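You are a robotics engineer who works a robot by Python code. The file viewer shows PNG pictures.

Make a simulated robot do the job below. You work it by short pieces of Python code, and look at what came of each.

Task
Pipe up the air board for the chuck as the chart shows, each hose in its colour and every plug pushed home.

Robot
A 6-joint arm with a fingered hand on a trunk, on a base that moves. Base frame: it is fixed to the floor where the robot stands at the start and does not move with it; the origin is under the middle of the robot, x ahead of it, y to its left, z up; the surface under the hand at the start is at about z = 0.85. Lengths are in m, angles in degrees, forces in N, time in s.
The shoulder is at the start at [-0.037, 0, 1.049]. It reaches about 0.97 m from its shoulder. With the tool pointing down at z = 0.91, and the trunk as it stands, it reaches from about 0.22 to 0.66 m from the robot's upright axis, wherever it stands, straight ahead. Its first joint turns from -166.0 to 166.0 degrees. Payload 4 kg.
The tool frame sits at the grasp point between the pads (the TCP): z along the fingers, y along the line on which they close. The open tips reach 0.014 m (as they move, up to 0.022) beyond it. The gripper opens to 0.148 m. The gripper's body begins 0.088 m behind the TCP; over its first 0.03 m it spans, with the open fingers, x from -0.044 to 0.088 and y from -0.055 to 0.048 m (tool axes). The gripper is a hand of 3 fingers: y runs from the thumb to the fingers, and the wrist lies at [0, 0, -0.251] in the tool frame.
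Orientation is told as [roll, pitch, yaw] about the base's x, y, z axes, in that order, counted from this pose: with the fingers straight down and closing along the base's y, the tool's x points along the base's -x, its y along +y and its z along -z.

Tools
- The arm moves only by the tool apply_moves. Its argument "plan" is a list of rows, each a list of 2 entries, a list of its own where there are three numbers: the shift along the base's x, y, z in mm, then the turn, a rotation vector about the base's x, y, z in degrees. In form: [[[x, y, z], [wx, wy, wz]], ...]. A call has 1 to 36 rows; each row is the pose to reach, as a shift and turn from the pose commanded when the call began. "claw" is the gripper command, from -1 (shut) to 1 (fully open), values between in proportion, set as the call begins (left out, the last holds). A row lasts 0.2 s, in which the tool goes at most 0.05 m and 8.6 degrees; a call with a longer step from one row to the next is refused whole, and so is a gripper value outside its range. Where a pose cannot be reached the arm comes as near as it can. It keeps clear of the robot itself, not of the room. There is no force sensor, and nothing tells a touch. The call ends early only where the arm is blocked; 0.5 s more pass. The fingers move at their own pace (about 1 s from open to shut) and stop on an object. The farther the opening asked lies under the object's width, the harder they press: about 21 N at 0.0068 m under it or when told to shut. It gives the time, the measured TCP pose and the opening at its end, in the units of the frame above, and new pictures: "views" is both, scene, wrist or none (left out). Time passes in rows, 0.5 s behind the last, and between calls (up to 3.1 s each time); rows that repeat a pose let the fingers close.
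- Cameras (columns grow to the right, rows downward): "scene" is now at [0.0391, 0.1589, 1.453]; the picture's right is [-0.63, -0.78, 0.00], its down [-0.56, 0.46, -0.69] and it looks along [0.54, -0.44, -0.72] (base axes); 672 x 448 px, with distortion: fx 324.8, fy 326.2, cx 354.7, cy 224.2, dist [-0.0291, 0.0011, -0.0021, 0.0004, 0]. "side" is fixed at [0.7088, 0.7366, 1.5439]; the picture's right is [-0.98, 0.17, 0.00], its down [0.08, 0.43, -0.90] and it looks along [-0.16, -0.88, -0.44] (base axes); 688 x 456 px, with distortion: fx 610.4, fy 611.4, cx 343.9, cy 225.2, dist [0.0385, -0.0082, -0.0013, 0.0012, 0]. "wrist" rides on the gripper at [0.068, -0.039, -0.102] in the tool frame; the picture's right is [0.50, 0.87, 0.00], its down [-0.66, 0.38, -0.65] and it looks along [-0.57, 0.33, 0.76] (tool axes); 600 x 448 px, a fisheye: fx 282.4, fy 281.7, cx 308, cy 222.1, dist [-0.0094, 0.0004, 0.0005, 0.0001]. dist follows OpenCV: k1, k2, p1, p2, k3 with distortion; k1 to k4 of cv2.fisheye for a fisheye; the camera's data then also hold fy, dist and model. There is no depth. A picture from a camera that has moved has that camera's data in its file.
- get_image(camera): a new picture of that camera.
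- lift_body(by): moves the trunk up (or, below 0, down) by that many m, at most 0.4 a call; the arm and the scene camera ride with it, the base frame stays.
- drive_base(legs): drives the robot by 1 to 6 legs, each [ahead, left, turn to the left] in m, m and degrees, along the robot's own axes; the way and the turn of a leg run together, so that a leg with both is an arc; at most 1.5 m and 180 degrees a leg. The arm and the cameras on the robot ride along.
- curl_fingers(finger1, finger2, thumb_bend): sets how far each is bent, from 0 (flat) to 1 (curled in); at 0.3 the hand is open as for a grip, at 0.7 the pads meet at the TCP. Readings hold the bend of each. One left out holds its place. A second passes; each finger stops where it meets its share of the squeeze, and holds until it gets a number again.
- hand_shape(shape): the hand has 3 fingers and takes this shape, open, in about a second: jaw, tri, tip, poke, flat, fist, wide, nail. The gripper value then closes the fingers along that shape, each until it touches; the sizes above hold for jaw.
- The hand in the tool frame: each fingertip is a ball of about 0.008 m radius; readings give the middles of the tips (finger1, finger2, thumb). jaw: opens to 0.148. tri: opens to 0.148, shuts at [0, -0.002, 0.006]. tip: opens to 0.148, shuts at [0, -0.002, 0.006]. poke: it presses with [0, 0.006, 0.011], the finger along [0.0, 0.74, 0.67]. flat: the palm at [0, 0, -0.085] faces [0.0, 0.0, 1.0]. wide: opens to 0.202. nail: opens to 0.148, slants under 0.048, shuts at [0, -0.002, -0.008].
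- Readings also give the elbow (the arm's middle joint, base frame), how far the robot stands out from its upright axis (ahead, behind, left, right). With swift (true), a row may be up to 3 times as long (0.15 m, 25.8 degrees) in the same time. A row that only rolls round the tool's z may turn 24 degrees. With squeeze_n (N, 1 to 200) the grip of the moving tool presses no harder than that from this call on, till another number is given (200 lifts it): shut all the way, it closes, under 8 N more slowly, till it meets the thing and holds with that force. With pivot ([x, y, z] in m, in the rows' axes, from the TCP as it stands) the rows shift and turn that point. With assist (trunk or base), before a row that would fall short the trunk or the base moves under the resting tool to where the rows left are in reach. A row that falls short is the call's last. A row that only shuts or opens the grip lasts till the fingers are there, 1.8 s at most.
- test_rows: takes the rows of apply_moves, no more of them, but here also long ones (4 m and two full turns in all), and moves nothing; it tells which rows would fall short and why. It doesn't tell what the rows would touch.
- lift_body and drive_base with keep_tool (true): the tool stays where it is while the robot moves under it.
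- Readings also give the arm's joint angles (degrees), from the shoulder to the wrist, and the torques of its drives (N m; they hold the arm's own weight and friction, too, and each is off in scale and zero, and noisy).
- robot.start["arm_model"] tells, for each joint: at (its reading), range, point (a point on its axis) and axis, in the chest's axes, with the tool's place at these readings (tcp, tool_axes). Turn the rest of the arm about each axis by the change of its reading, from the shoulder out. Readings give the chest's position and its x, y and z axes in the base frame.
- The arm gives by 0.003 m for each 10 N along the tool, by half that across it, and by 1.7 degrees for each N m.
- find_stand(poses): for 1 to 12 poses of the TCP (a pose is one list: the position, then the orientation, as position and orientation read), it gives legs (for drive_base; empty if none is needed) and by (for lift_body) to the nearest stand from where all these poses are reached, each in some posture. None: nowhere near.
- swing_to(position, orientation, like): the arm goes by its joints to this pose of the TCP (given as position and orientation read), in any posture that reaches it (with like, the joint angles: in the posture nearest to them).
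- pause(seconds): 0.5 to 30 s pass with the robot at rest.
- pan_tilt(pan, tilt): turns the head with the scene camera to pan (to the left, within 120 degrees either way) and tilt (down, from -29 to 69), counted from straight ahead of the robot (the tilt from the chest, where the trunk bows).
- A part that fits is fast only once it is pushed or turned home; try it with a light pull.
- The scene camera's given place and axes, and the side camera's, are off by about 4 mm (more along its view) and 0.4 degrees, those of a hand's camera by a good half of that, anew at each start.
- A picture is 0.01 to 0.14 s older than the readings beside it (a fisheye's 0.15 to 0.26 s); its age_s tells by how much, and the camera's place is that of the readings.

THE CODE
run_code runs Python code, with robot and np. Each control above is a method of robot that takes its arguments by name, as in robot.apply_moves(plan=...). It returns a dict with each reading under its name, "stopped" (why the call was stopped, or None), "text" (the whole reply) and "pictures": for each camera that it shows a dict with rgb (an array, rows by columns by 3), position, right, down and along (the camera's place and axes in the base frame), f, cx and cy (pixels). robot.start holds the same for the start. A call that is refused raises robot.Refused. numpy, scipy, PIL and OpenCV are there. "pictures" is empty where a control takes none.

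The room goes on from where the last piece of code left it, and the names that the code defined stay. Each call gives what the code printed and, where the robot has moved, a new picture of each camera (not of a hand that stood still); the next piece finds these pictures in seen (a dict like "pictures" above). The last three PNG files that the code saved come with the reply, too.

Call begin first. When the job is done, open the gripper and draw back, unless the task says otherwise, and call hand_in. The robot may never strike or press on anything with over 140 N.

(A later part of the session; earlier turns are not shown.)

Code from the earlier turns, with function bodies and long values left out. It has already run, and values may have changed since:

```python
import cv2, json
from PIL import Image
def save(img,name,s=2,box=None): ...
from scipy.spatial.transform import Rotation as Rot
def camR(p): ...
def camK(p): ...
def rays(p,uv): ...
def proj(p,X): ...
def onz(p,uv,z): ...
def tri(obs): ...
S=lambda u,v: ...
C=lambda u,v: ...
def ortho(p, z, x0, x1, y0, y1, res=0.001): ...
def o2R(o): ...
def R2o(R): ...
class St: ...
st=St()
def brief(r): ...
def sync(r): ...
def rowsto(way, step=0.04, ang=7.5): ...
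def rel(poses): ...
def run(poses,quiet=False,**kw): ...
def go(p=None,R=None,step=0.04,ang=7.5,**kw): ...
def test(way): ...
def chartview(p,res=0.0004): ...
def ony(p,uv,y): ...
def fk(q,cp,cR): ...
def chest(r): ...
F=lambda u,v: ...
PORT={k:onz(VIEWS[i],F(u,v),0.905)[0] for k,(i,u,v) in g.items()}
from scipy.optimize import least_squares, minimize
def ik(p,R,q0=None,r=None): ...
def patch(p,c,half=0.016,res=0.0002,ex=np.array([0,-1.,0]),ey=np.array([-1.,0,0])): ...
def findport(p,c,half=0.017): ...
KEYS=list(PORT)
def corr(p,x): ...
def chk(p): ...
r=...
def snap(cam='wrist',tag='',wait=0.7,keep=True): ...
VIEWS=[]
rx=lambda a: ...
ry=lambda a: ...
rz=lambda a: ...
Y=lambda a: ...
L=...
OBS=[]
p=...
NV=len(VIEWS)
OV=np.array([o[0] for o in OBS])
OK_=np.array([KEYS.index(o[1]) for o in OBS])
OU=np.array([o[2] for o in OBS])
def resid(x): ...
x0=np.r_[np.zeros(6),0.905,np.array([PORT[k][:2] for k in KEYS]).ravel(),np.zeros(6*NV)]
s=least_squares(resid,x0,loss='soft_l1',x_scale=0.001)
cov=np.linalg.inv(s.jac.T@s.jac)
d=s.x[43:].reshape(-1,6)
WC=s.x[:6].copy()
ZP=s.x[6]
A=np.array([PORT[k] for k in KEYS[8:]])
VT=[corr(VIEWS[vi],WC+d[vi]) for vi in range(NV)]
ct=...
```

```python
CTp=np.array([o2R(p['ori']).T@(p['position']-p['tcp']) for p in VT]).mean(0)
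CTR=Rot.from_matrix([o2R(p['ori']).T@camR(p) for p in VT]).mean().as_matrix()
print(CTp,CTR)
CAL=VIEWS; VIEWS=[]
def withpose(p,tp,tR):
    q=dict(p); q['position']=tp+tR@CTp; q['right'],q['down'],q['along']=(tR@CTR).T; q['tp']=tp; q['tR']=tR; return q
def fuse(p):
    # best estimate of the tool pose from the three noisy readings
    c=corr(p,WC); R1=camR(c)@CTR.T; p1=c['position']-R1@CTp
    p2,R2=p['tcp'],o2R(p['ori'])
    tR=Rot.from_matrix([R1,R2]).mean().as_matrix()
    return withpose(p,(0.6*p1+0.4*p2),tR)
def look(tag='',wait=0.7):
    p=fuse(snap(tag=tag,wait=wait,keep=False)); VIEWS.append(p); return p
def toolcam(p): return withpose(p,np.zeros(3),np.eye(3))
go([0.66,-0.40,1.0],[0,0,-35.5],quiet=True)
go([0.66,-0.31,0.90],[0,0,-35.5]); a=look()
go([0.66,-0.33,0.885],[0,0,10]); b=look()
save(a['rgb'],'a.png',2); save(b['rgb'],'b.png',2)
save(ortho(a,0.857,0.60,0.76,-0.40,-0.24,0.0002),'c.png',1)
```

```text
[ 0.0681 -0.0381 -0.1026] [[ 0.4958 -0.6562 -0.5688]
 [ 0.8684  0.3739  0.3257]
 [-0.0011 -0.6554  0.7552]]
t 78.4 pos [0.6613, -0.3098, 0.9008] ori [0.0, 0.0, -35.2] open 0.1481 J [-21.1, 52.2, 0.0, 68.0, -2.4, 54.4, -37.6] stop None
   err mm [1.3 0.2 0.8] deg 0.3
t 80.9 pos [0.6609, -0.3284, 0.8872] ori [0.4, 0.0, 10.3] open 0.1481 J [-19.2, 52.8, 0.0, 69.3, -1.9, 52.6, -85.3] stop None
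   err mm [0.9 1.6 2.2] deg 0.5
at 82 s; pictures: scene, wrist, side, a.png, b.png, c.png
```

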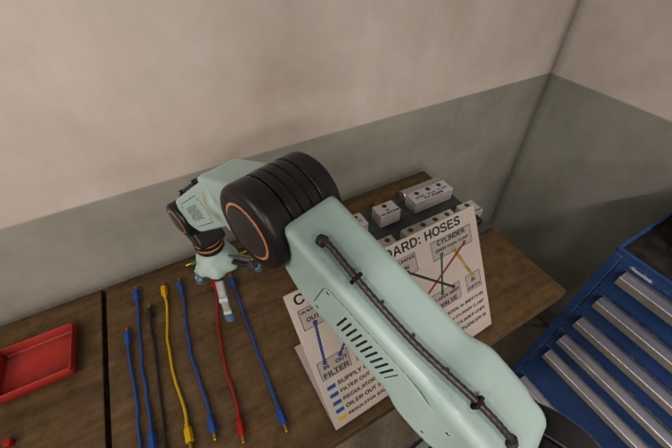

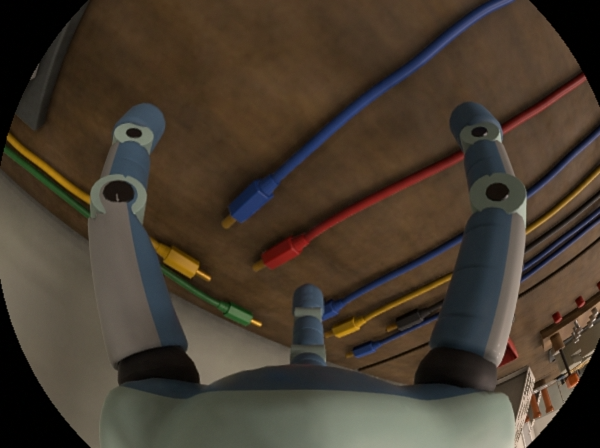

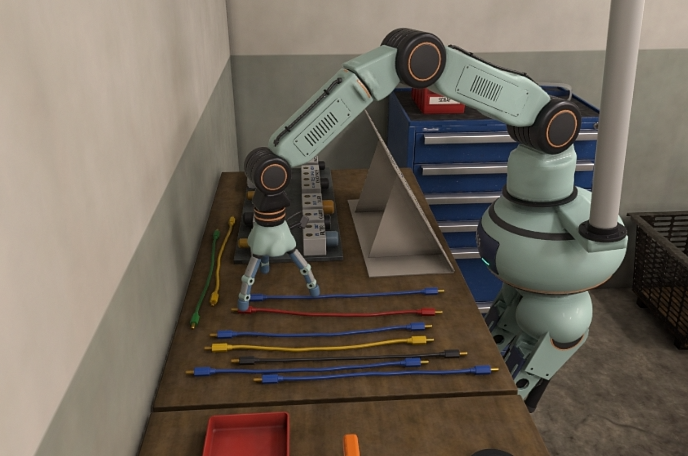

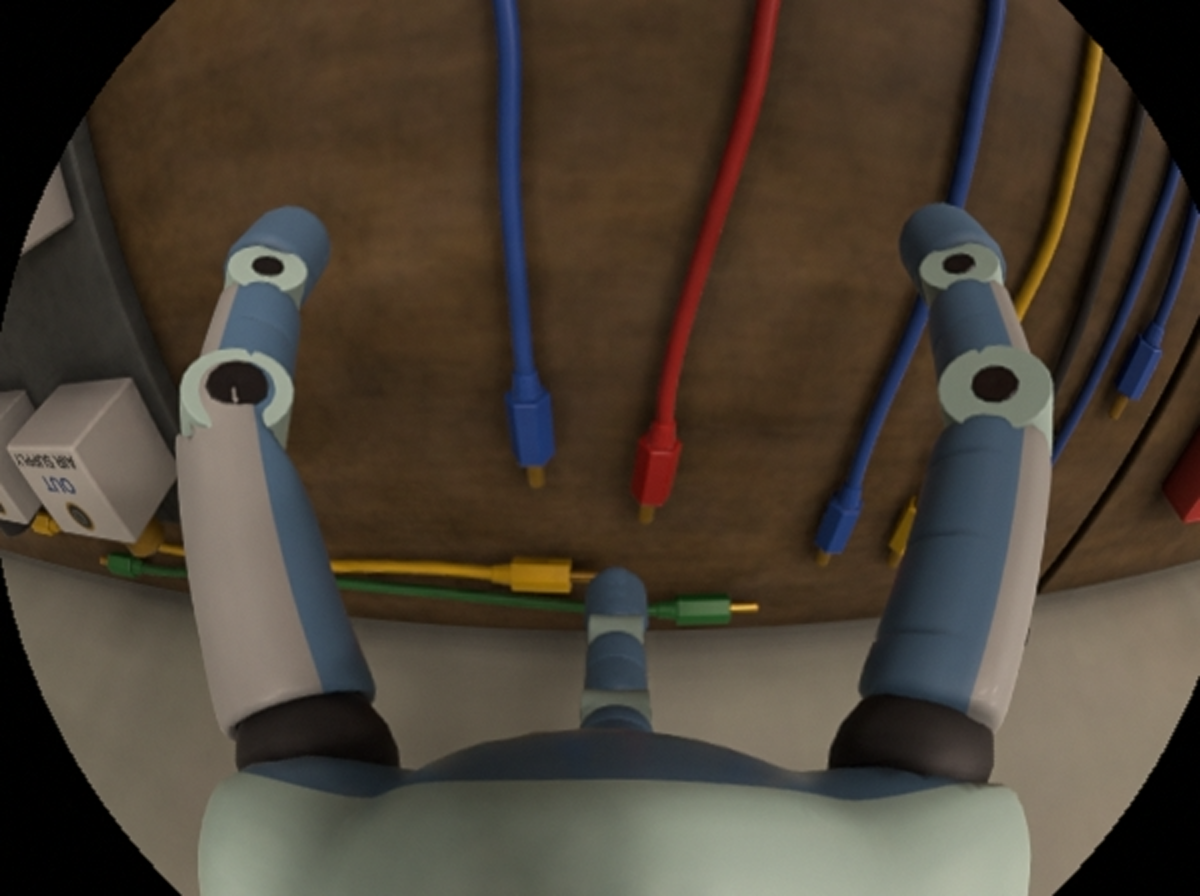

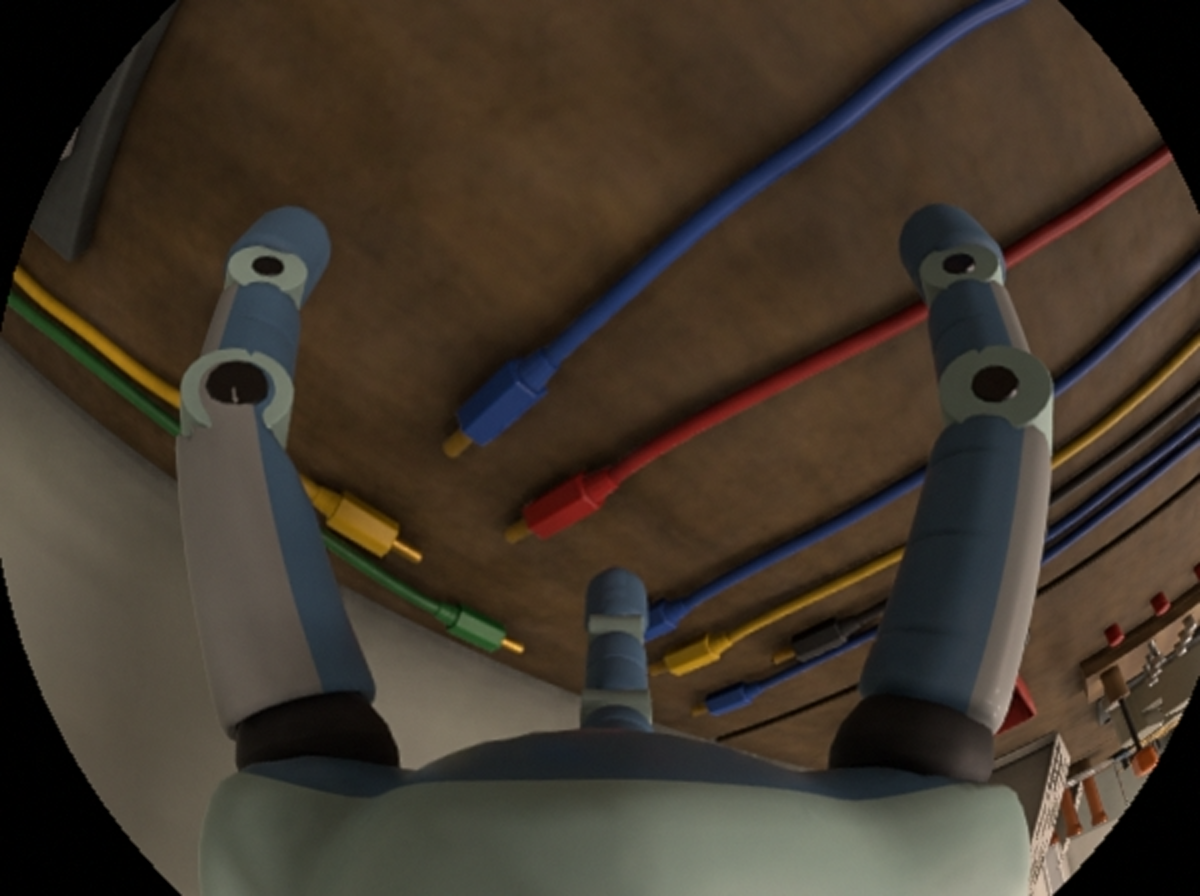

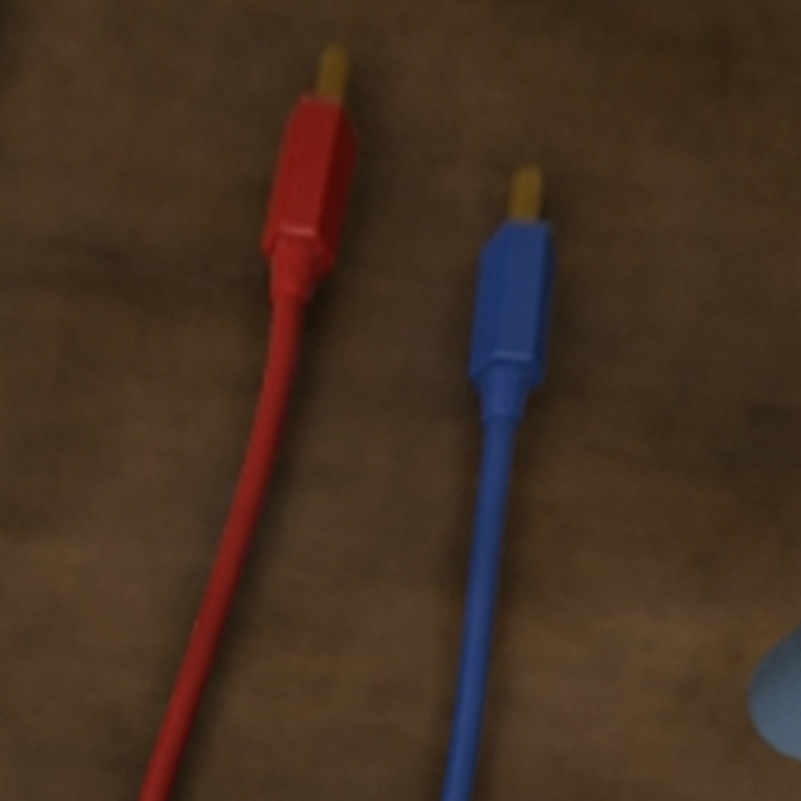

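```python
go([0.72,-0.35,0.89],[0,0,-35.5]); c=look()
go([0.69,-0.37,0.885],[0,0,55]); d=look()
def zoom(p,X,name=None,half=50,s=8):
    uv=proj(p,X)[0]; u0,v0=int(round(uv[0]))-half,int(round(uv[1]))-half
    im=cv2.copyMakeBorder(p['rgb'],half*2,half*2,half*2,half*2,cv2.BORDER_CONSTANT)[v0+2*half:v0+4*half,u0+2*half:u0+4*half]
    im=cv2.resize(im,None,fx=s,fy=s,interpolation=cv2.INTER_CUBIC)
    im=(255*(im/255.)**0.7).astype(np.uint8)
    if name: Image.fromarray(im).save(name)
    return im,(u0,v0,s)
X=np.array([0.70,-0.342,0.857])
ims=[zoom(p,X,half=45,s=7) for p in (a,b,c,d)]
print([i[1] for i in ims])
Image.fromarray(np.vstack([np.hstack([ims[0][0],ims[1][0]]),np.hstack([ims[2][0],ims[3][0]])])).save('a.png')
```

```text
t 83.4 pos [0.7207, -0.3491, 0.8907] ori [0.0, 0.1, -35.5] open 0.1481 J [-16.5, 62.6, 0.0, 47.7, -1.7, 64.4, -42.6] stop None
   err mm [0.7 0.9 0.7] deg 0.1
t 87.0 pos [0.6909, -0.3695, 0.8848] ori [0.2, -0.2, 55.7] open 0.1481 J [-15.2, 56.2, 0.0, 62.0, -1.4, 56.4, -134.9] stop None
   err mm [ 0.9  0.5 -0.2] deg 0.76
[(221, 170, 7), (203, 158, 7), (274, 88, 7), (251, 166, 7)]
at 88 s; pictures: scene, wrist, side, a.png
```

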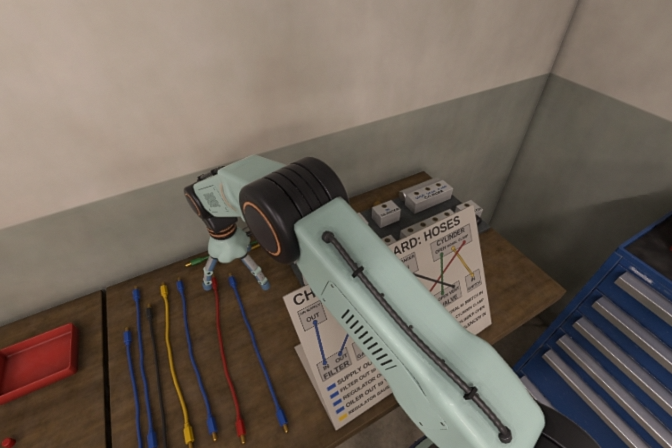

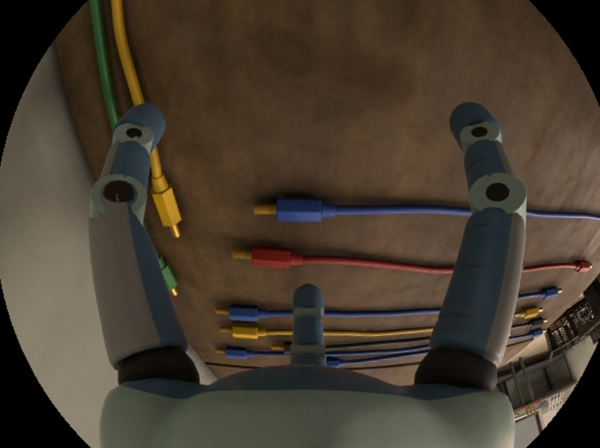

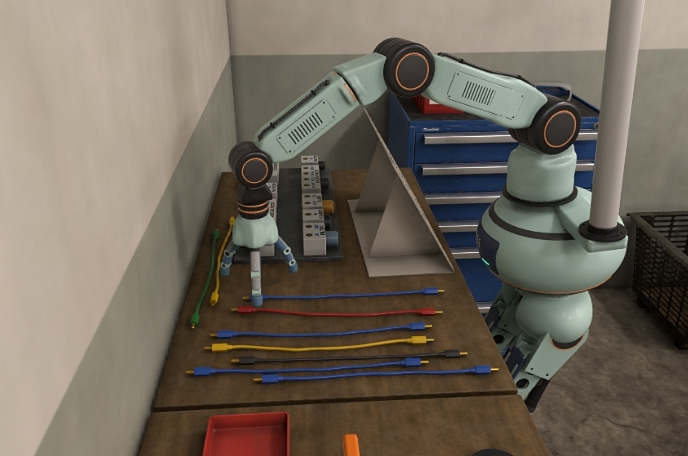

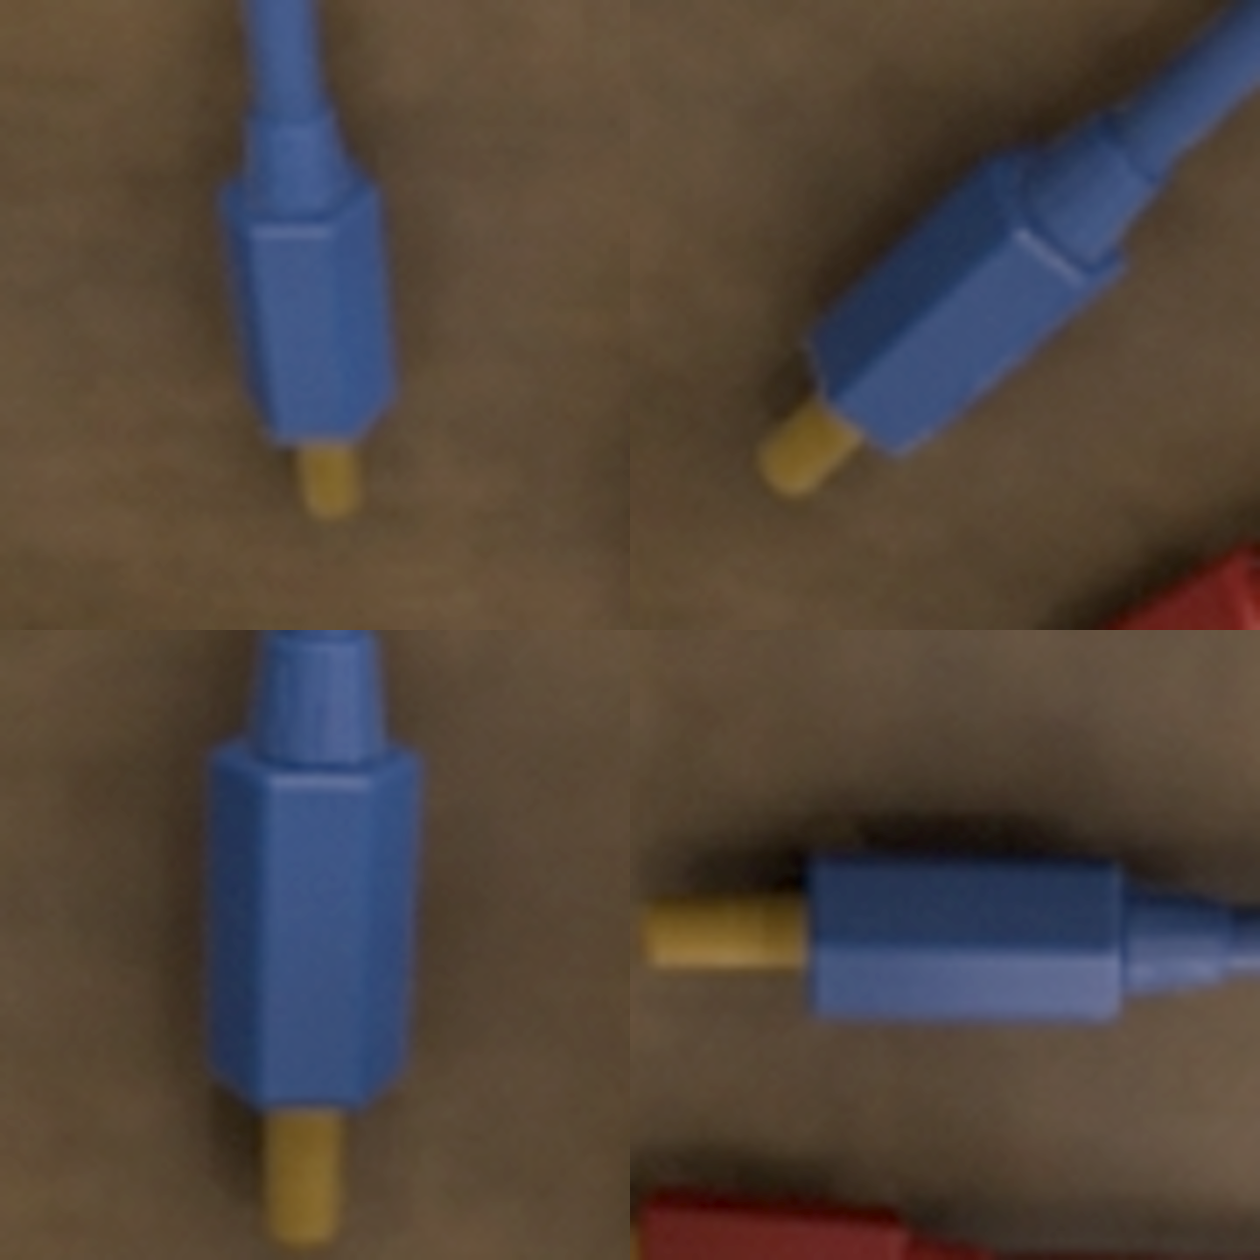

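```python
Vv=[a,b,c,d]
def Z(i,u,v):
    u0,v0,s=ims[i][1]; u-=630*(i%2); v-=630*(i//2); return (Vv[i],(u0+(u+.5)/s-.5,v0+(v+.5)/s-.5))
pts={'tip':[Z(0,331,500),Z(1,778,474),Z(2,302,1230),Z(3,645,933)],
'top front L':[Z(0,272,443),Z(1,828,408),Z(2,258,1108),Z(3,810,946)],
'top front R':[Z(0,356,441),Z(1,897,456),Z(2,358,1108),Z(3,814,1020)],
'top back L':[Z(0,250,228),Z(1,1018,225),Z(2,268,773),Z(3,1122,950)],
'top back R':[Z(0,335,226),Z(1,1088,276),Z(2,372,773),Z(3,1120,1021)],
'side back L':[Z(0,220,190),Z(1,1005,155),Z(2,210,752),Z(3,1122,860)],
'side back R':[Z(0,380,186),Z(1,1127,262),Z(2,422,752)],
'side front L':[Z(1,805,345),Z(2,210,1070),Z(3,808,856)]}
Q={}
for k,o in pts.items(): Q[k],e=tri(o); print(k,Q[k],e)
n=np.linalg.norm
print('len',n(Q['top front L']-Q['top back L']),'face',n(Q['top front L']-Q['top front R']),n(Q['top back L']-Q['top back R']),'corners',n(Q['side back L']-Q['side back R']))
go([0.60,-0.35,0.95],[0,0,-5.9])
out=[]
for sh in ['jaw','tri','tip','nail']:
    r=robot.hand_shape(shape=sh)
    for cl in [-0.5,-0.7,-0.8,-1]:
        r=go(claw=cl,quiet=True); r=robot.pause(seconds=0.5); print(sh,cl,r['opening'],r['bend'],r['fingertips'])
        if cl==-0.8:
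            out.append(robot.get_image(camera='wrist')['pictures']['wrist']['rgb'][90:400,130:480])
save(np.vstack([np.hstack(out[:2]),np.hstack(out[2:])]),'a.png',2)
```

```text
tip [ 0.7256 -0.3453  0.8561] [0.7, 0.7, 0.4, 0.4]
top front L [ 0.7103 -0.3475  0.8628] [0.6, 0.8, 0.2, 0.4]
top front R [ 0.7112 -0.3397  0.8626] [0.3, 0.6, 0.3, 0.3]
top back L [ 0.6847 -0.3444  0.8618] [0.5, 0.4, 0.3, 0.4]
top back R [ 0.6853 -0.337   0.8619] [0.2, 0.3, 0.3, 0.4]
side back L [ 0.6844 -0.3481  0.8552] [0.7, 1.4, 0.2, 0.6]
side back R [ 0.6853 -0.3334  0.8566] [0.3, 0.2, 0.1]
side front L [ 0.7109 -0.3508  0.8552] [1.0, 0.4, 0.6]
len 0.025742367897183253 face 0.007872310797544687 0.007428316609342036 corners 0.01483833856011433
t 89.9 pos [0.6011, -0.3501, 0.9512] ori [0.1, -0.1, -5.8] open 0.1481 J [-19.0, 38.1, 0.0, 87.2, -2.4, 49.2, -68.9] stop None
   err mm [ 1.1 -0.1  1.2] deg 0.17
jaw -0.5 0.0384 [0.6, 0.6, 0.59] [[0.0225, 0.0126, 0.0058], [-0.0229, 0.0127, 0.0049], [0.0, -0.0271, 0.0062]]
jaw -0.7 0.022 [0.64, 0.64, 0.64] [[0.0169, 0.0101, 0.006], [-0.0173, 0.0109, 0.0061], [0.0003, -0.0194, 0.0056]]
jaw -0.8 0.0152 [0.67, 0.66, 0.66] [[0.0133, 0.0069, 0.0074], [-0.0126, 0.0082, 0.0061], [-0.0005, -0.0158, 0.0054]]
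jaw -1 0.0 [0.71, 0.7, 0.7] [[0.0042, 0.0044, 0.0061], [-0.0053, 0.0038, 0.0062], [-0.0009, -0.0053, 0.0059]]
tri -0.5 0.0356 [0.6, 0.6, 0.61] [[0.0234, 0.0139, 0.006], [-0.0227, 0.0127, 0.0056], [-0.0004, -0.0276, 0.0067]]
tri -0.7 0.0224 [0.64, 0.64, 0.64] [[0.0166, 0.0087, 0.0055], [-0.0158, 0.0095, 0.0063], [0.0002, -0.0192, 0.0067]]
tri -0.8 0.0154 [0.66, 0.66, 0.66] [[0.012, 0.0071, 0.0062], [-0.0134, 0.0075, 0.0053], [0.0, -0.0152, 0.0061]]
tri -1 0.0 [0.71, 0.71, 0.7] [[0.0056, 0.0033, 0.007], [-0.0047, 0.0027, 0.0052], [0.0003, -0.0059, 0.0044]]
tip -0.5 0.0376 [0.6, 0.6, 0.6] [[0.0229, 0.0135, 0.0059], [-0.0228, 0.013, 0.0067], [0.0002, -0.0266, 0.0057]]
tip -0.7 0.0218 [0.64, 0.64, 0.64] [[0.0178, 0.0104, 0.0059], [-0.0174, 0.01, 0.0067], [0.0003, -0.0189, 0.006]]
tip -0.8 0.0158 [0.67, 0.66, 0.66] [[0.0139, 0.0077, 0.0051], [-0.0131, 0.0079, 0.0064], [-0.0005, -0.0157, 0.0059]]
tip -1 0.0 [0.71, 0.71, 0.7] [[0.0055, 0.0024, 0.0056], [-0.0046, 0.0038, 0.0064], [0.0, -0.0049, 0.0067]]
nail -0.5 0.0361 [0.65, 0.65, 0.53] [[0.0229, 0.0131, -0.0083], [-0.0238, 0.0125, -0.0077], [-0.0001, -0.0268, -0.0086]]
nail -0.7 0.0216 [0.7, 0.7, 0.57] [[0.0167, 0.0103, -0.0077], [-0.0169, 0.0096, -0.0075], [0.0001, -0.0186, -0.0077]]
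nail -0.8 0.0146 [0.71, 0.72, 0.59] [[0.013, 0.008, -0.0079], [-0.0126, 0.007, -0.0087], [0.0008, -0.0151, -0.0085]]
nail -1 0.0001 [0.75, 0.75, 0.65] [[0.0056, 0.0049, -0.0082], [-0.006, 0.0043, -0.0082], [0.0, -0.0045, -0.0079]]
at 126 s; pictures: scene, wrist, side, a.png
```

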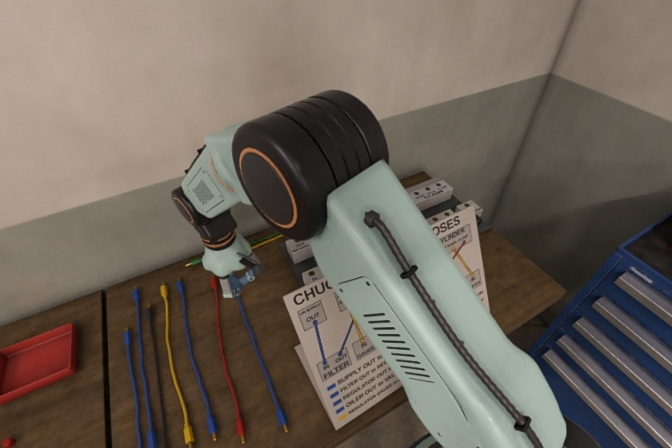

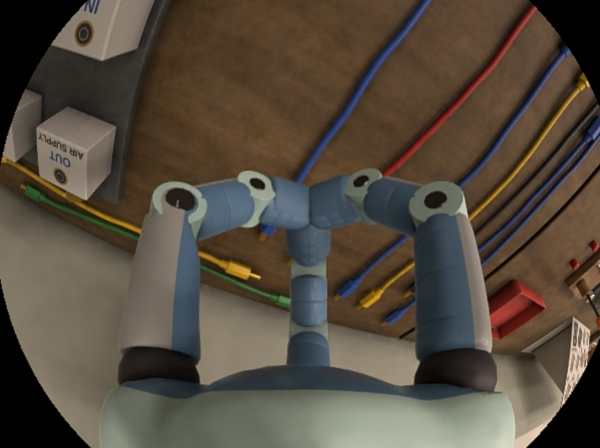

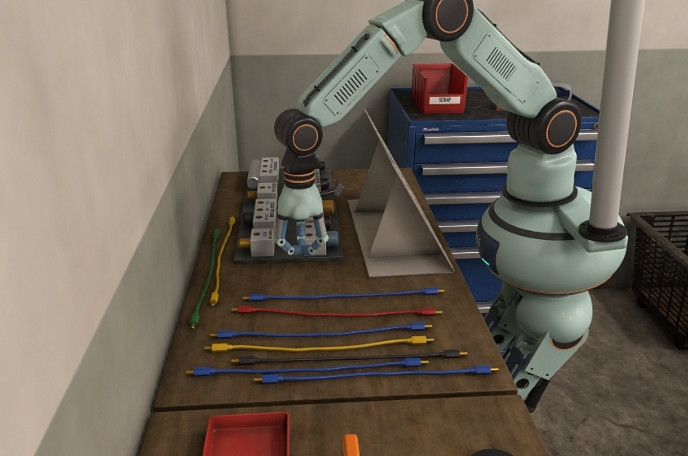

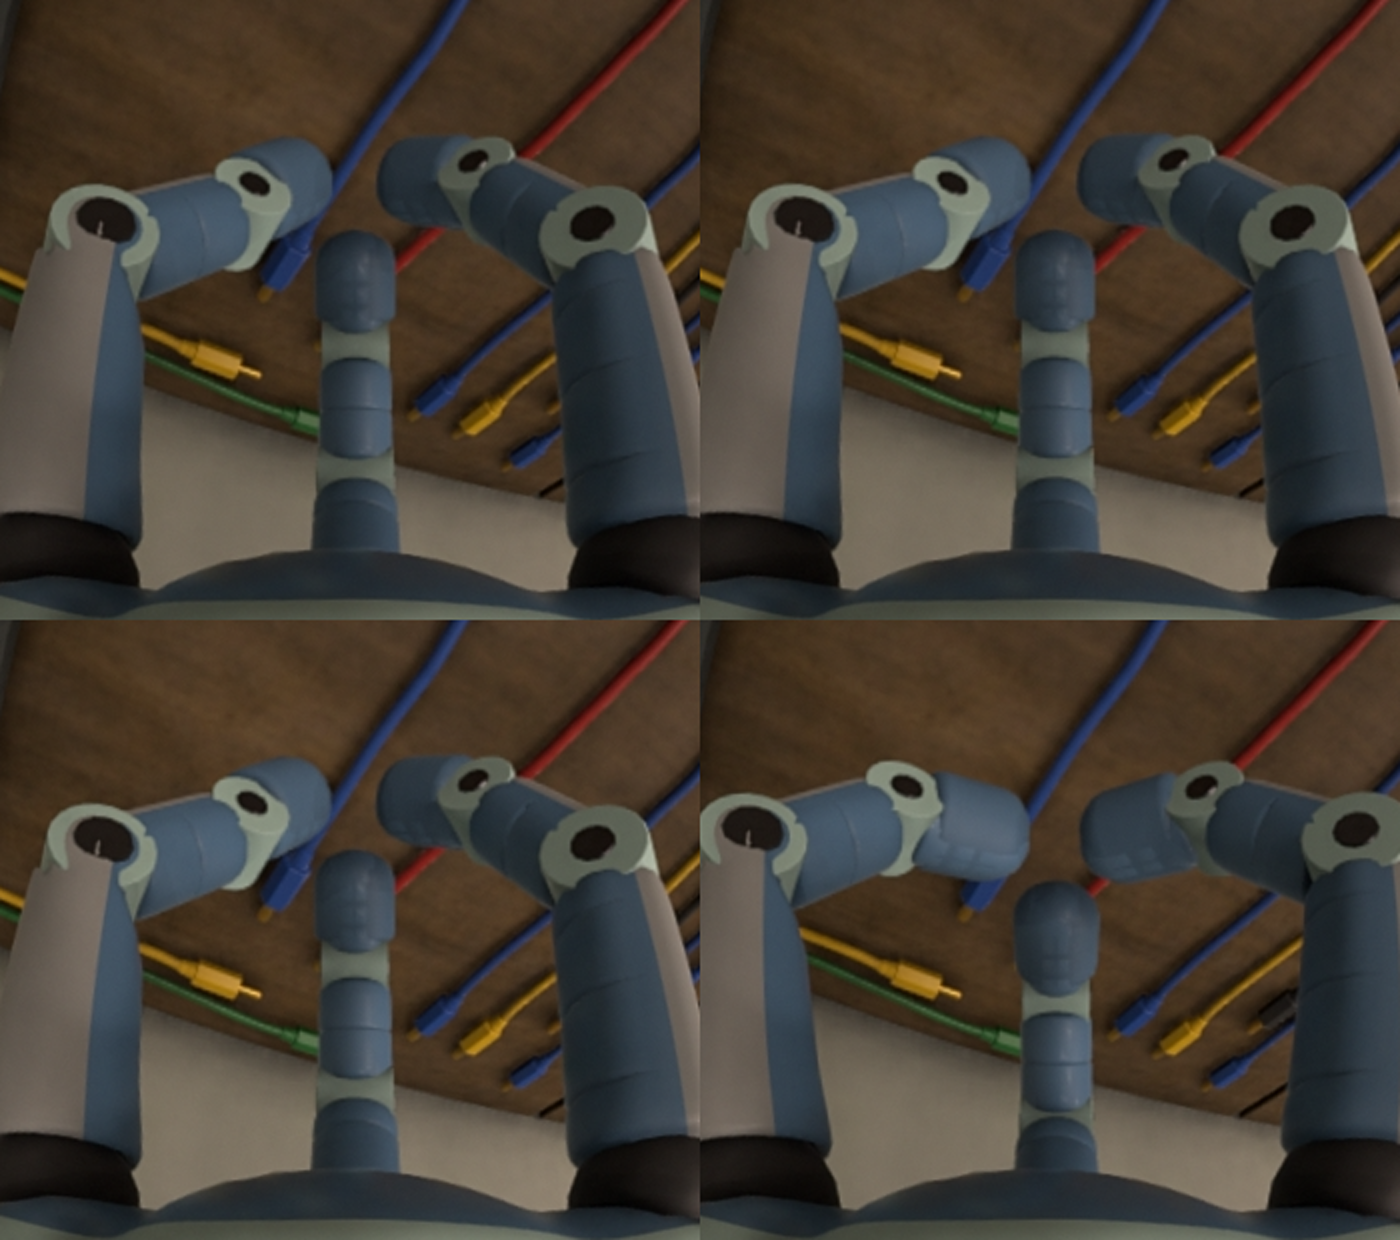

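```python
robot.hand_shape(shape='jaw')
go([0.55,-0.25,1.0],[0,0,-95.9],quiet=True)
outs=[];outw=[]
for b_ in [0.0,0.15,0.3,0.45,0.55,0.6,0.65,0.7,0.75,0.8,0.9,1.0]:
    r=robot.curl_fingers(finger1=0.5,finger2=0.5,thumb_bend=b_); r=robot.pause(seconds=0.5); print(b_,r['bend'],r['fingertips'],r['opening'])
    if b_ in(0.0,0.6,0.7,0.8,0.9,1.0):
        p=robot.get_image(camera='side')['pictures']['side']; im,_=zoom(p,[0.55,-0.25,1.04],half=55,s=4); outs.append(im)
        outw.append(robot.get_image(camera='wrist')['pictures']['wrist']['rgb'])
Image.fromarray(np.vstack([np.hstack(outs[:3]),np.hstack(outs[3:])])).save('a.png')
Image.fromarray(np.vstack([np.hstack(outw[2:4]),np.hstack(outw[4:])])).save('b.png')
```

```text
0.0 [0.47, 0.47, 0.0] [[0.0432, 0.0254, 0.0078], [-0.0424, 0.0247, 0.008], [0.0009, -0.1122, -0.0151]] 0.1297
0.15 [0.5, 0.5, 0.18] [[0.0398, 0.0234, 0.0056], [-0.0391, 0.0229, 0.0061], [0.0004, -0.1028, -0.0051]] 0.1169
0.3 [0.5, 0.5, 0.31] [[0.0398, 0.0234, 0.0056], [-0.0391, 0.0229, 0.0061], [0.0002, -0.0861, 0.005]] 0.1003
0.45 [0.5, 0.5, 0.45] [[0.0398, 0.0234, 0.0056], [-0.0391, 0.0229, 0.0061], [-0.0002, -0.0539, 0.0059]] 0.0717
0.55 [0.5, 0.5, 0.55] [[0.0398, 0.0234, 0.0056], [-0.0391, 0.0229, 0.0061], [0.0001, -0.0359, 0.0062]] 0.0555
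0.6 [0.5, 0.5, 0.6] [[0.0398, 0.0234, 0.0056], [-0.0391, 0.0229, 0.0061], [-0.0001, -0.0273, 0.0057]] 0.0479
0.65 [0.5, 0.5, 0.65] [[0.0398, 0.0234, 0.0056], [-0.0391, 0.0229, 0.0061], [-0.0003, -0.0175, 0.0063]] 0.0413
0.7 [0.5, 0.5, 0.7] [[0.0398, 0.0234, 0.0056], [-0.0391, 0.0229, 0.0061], [0.0002, -0.0084, 0.0066]] 0.035
0.75 [0.5, 0.5, 0.75] [[0.0398, 0.0234, 0.0056], [-0.0391, 0.0229, 0.0061], [-0.0002, 0.0011, -0.0005]] 0.0303
0.8 [0.5, 0.5, 0.82] [[0.0398, 0.0234, 0.0056], [-0.0391, 0.0229, 0.0061], [-0.0003, 0.0118, -0.0128]] 0.0301
0.9 [0.5, 0.5, 0.94] [[0.0398, 0.0234, 0.0056], [-0.0391, 0.0229, 0.0061], [-0.0002, 0.0206, -0.0266]] 0.0362
1.0 [0.5, 0.5, 1.0] [[0.0398, 0.0234, 0.0056], [-0.0391, 0.0229, 0.0061], [0.0006, 0.0278, -0.039]] 0.0447
at 149 s; pictures: scene, wrist, side, a.png, b.png
```

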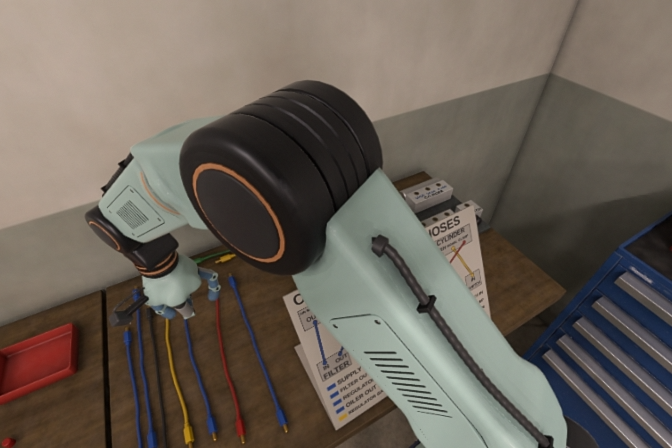

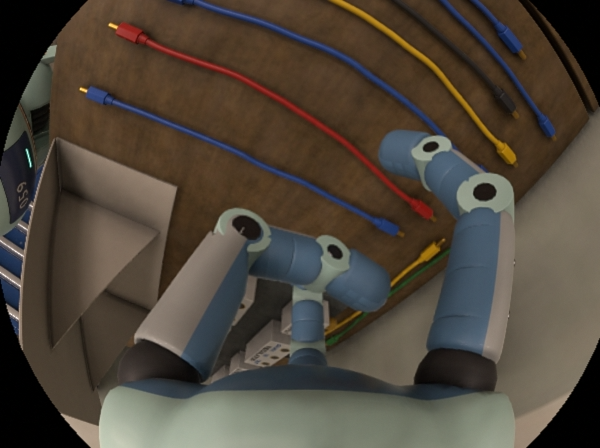

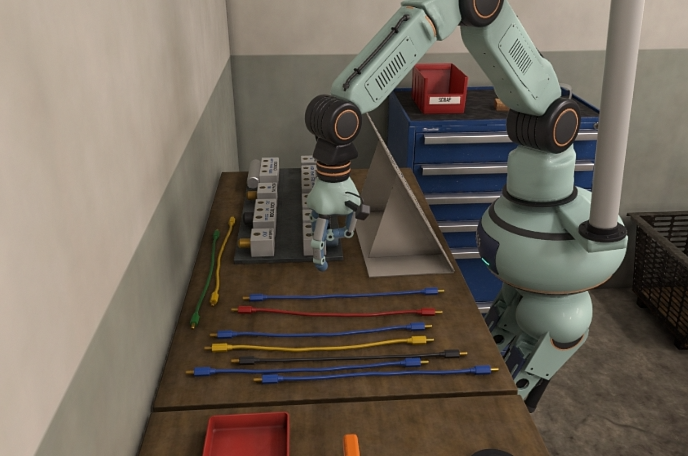

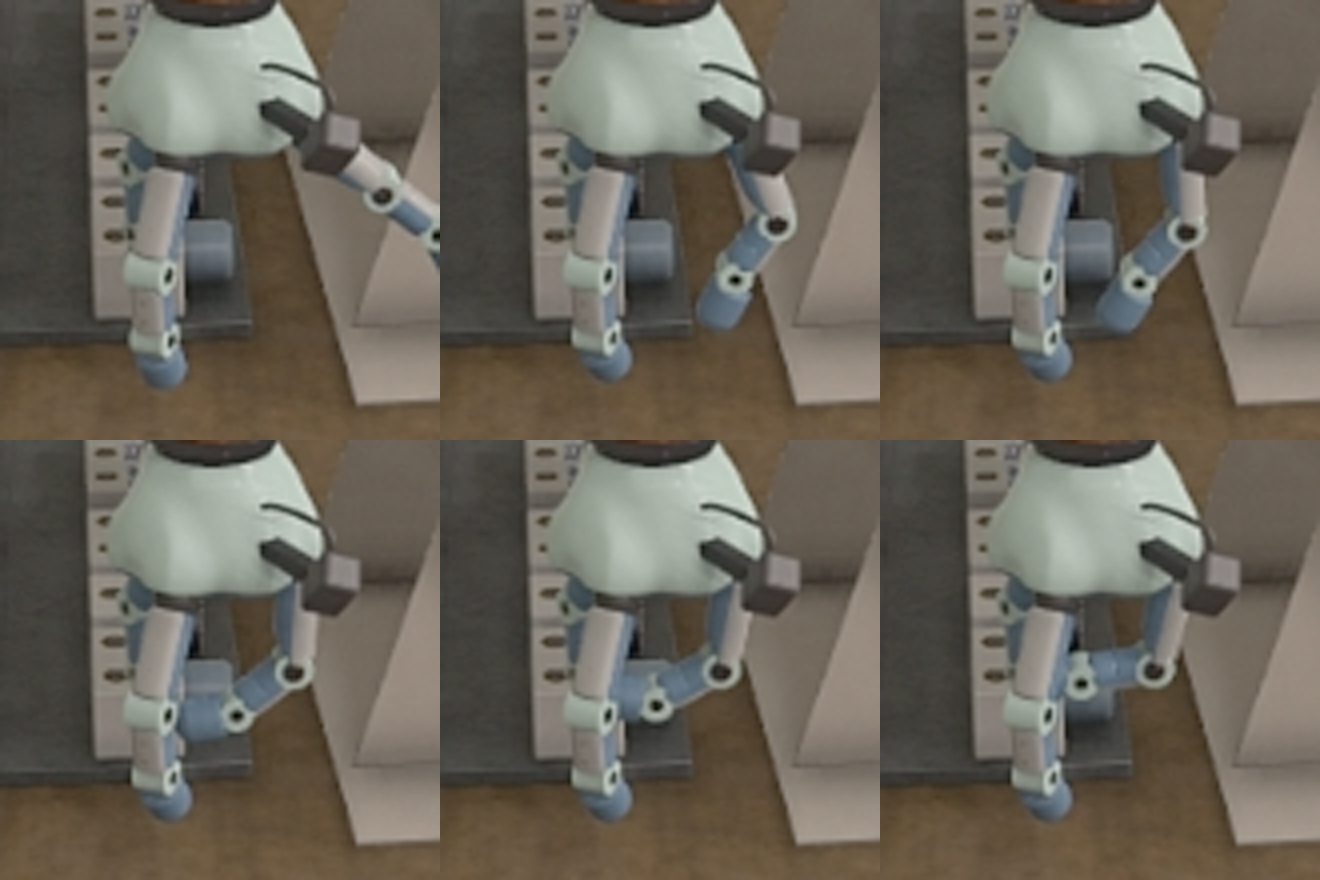

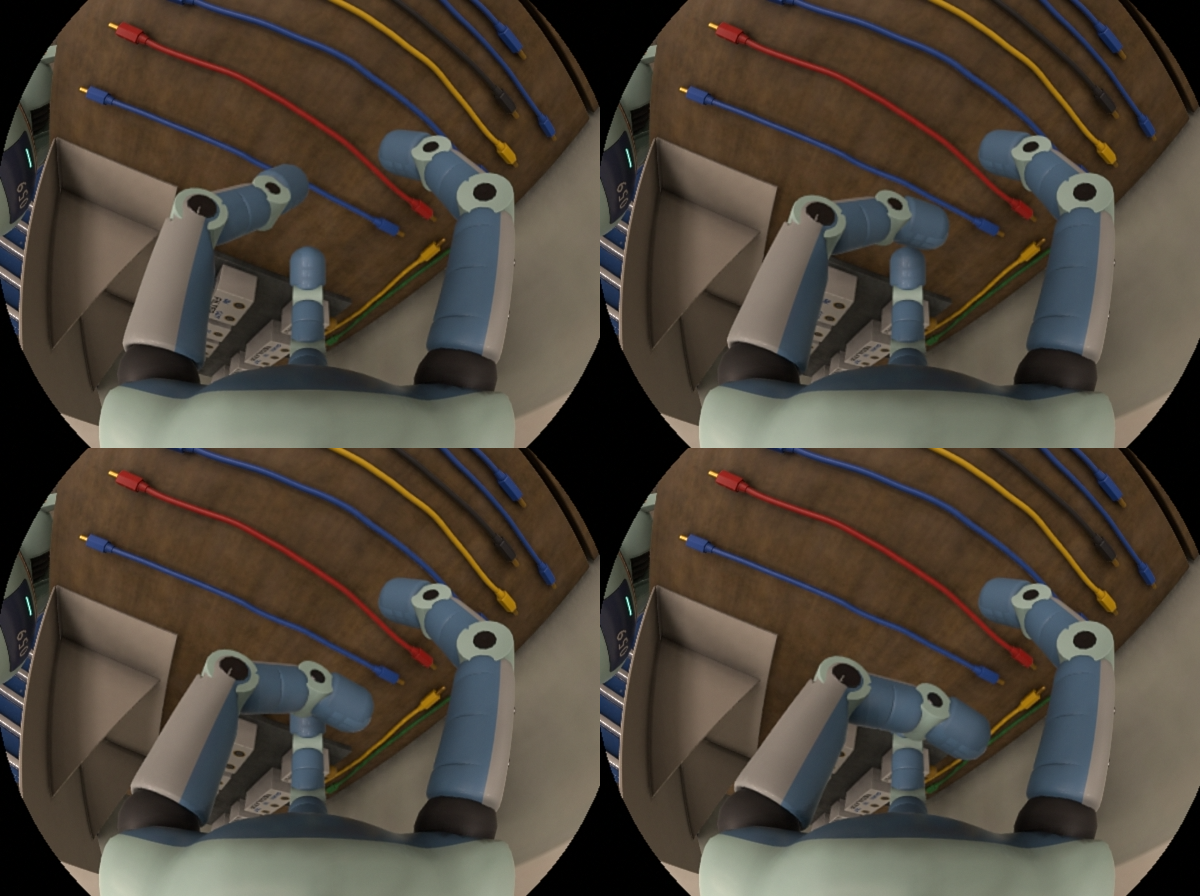

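```python
unit=lambda v:np.asarray(v,float)/np.linalg.norm(v)
ZB=0.8495
PSI=-5.91; BX=rz(PSI)@[1,0,0]; BY=rz(PSI)@[0,1,0]; UP=np.array([0,0,1.])
PAIR={'A':(0,('finger1','finger2'),'thumb_bend'),'B':(-120,('finger2','thumb_bend'),'finger1'),'C':(120,('finger1','thumb_bend'),'finger2')}
PV=np.array([0,0.0085,0.006])
def gframe(Pt,a,n,th,pair='B'):
    a=unit(a); n=unit(np.asarray(n,float)-a*np.dot(a,n)); t=np.radians(th)
    z=np.cos(t)*a-np.sin(t)*n; y=-np.sin(t)*a-np.cos(t)*n; Rv=np.stack([np.cross(y,z),y,z],1)
    return np.asarray(Pt)-Rv@PV, Rv@rz(PAIR[pair][0])
def curl(pair,b,third=None):
    kw={k:b for k in PAIR[pair][1]} if b is not None else {}
    if third is not None: kw[PAIR[pair][2]]=third
    r=robot.curl_fingers(**kw); st.r=r; return r
def vtips(r,pair='B'): return (np.array(r['fingertips'])@rz(PAIR[pair][0]).T*1000).round(1)
# obstacles
def b2w(u,v,z): return PORT['FI']*[1,1,0]+u*BX+v*BY+z*UP
def w2b(X): X=np.asarray(X)-PORT['FI']*[1,1,0]; return np.stack([X@BX,X@BY,X[...,2]],-1)
for k in KEYS: print(k,(w2b(PORT[k])*1000).round(1),end='; ')
print()
print('chart',w2b([[0.2632,-0.3809,0.851],[0.4541,-0.3928,0.8509],[0.4098,-0.39,1.1156],[0.3801,-0.8065,1.1146],[0.2304,-0.7968,0.8582]]))
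print('bench',w2b([[0.2883,0.0063,0.85],[0.7722,-1.0886,0.85],[0.8798,-0.0556,0.85],[0.3188,-1.0444,0.85]]))
def orthob(p,z,u0,u1,v0,v1,res=0.001):
    us=np.arange(u1,u0,-res); vs=np.arange(v1,v0,-res); U,V=np.meshgrid(us,vs,indexing='ij')
    X=b2w(0,0,z)+U[...,None]*BX+V[...,None]*BY
    uv=proj(p,X.reshape(-1,3)).astype(np.float32)
    im=cv2.remap(p['rgb'],uv[:,0].reshape(U.shape),uv[:,1].reshape(U.shape),cv2.INTER_CUBIC)
    im=(255*(im/255.)**0.75).astype(np.uint8)
    for u in np.arange(np.ceil(u0/0.05)*0.05,u1,0.05):
        y=int(round((u1-u)/res)); cv2.line(im,(0,y),(8,y),(0,255,255),1); cv2.putText(im,'%d'%round(u*1000),(10,y+4),0,0.4,(0,255,255),1)
    for v in np.arange(np.ceil(v0/0.05)*0.05,v1,0.05):
        x=int(round((v1-v)/res)); cv2.line(im,(x,0),(x,8),(0,255,255),1); cv2.putText(im,'%d'%round(v*1000),(x-12,22),0,0.4,(0,255,255),1)
    return im
save(orthob(VT[1],0.905,-0.08,0.28,-0.58,0.08,0.0005),'a.png',1)
save(orthob(VT[4],0.905,-0.35,0.28,-0.68,-0.2,0.0007),'b.png',1)
ax=unit([0.0258,-0.0029,0]); Pb=np.array([0.685,-0.3407,ZB+0.0083])+0.008*ax
for pr in 'AB':
    p_,R_=gframe(Pb,ax,UP,45,pr); q,e=ik(p_,R_); print(pr,q,e,fk(q,*chest(st.r))[2][[3,5]])
```

```text
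SUP [120.4 -12.  905.4]; RG [ 120.2 -103.3  905.4]; RI [ 120.2 -147.3  905.4]; RO [ 120.2 -191.2  905.4]; SIL [ 120.  -292.3  905.4]; CO [ 119.9 -413.   905.4]; CS [ 119.7 -456.9  905.4]; CC [ 119.7 -500.9  905.4]; FI [  0.    0.  905.4]; FO [  0.  -44.1 905.4]; GI [  -0.  -112.2  905.4]; OO [  -0.  -180.3  905.4]; OI [  -0.  -224.3  905.4]; VC [   0.1 -301.   905.4]; VF [   0.  -345.1  905.4]; VO [   0.1 -388.9  905.4]; VV [   0.  -432.8  905.4]; SW [  -0.1 -511.6  905.4]; 
chart [[-0.3154  0.0972  0.851 ]
 [-0.1243  0.105   0.8509]
 [-0.1687  0.1032  1.1156]
 [-0.1553 -0.3141  1.1146]
 [-0.3052 -0.3199  0.8582]]
bench [[-0.3303  0.4849  0.85  ]
 [ 0.2637 -0.5544  0.85  ]
 [ 0.2644  0.4842  0.85  ]
 [-0.1918 -0.5571  0.85  ]]
A [ -23.7768   48.2794    0.      102.1474 -132.4603   26.1745  -27.9257] 2.4653725875094525e-13 [[ 0.3543 -0.3894  1.3443]
 [ 0.5186 -0.3219  1.0454]]
B [-23.7654  48.2857   0.     102.1722  47.4896 -26.2004  32.1212] 4.2852138764075557e-13 [[ 0.3543 -0.3894  1.3442]
 [ 0.5185 -0.322   1.0452]]
at 149 s; pictures: a.png, b.png
```

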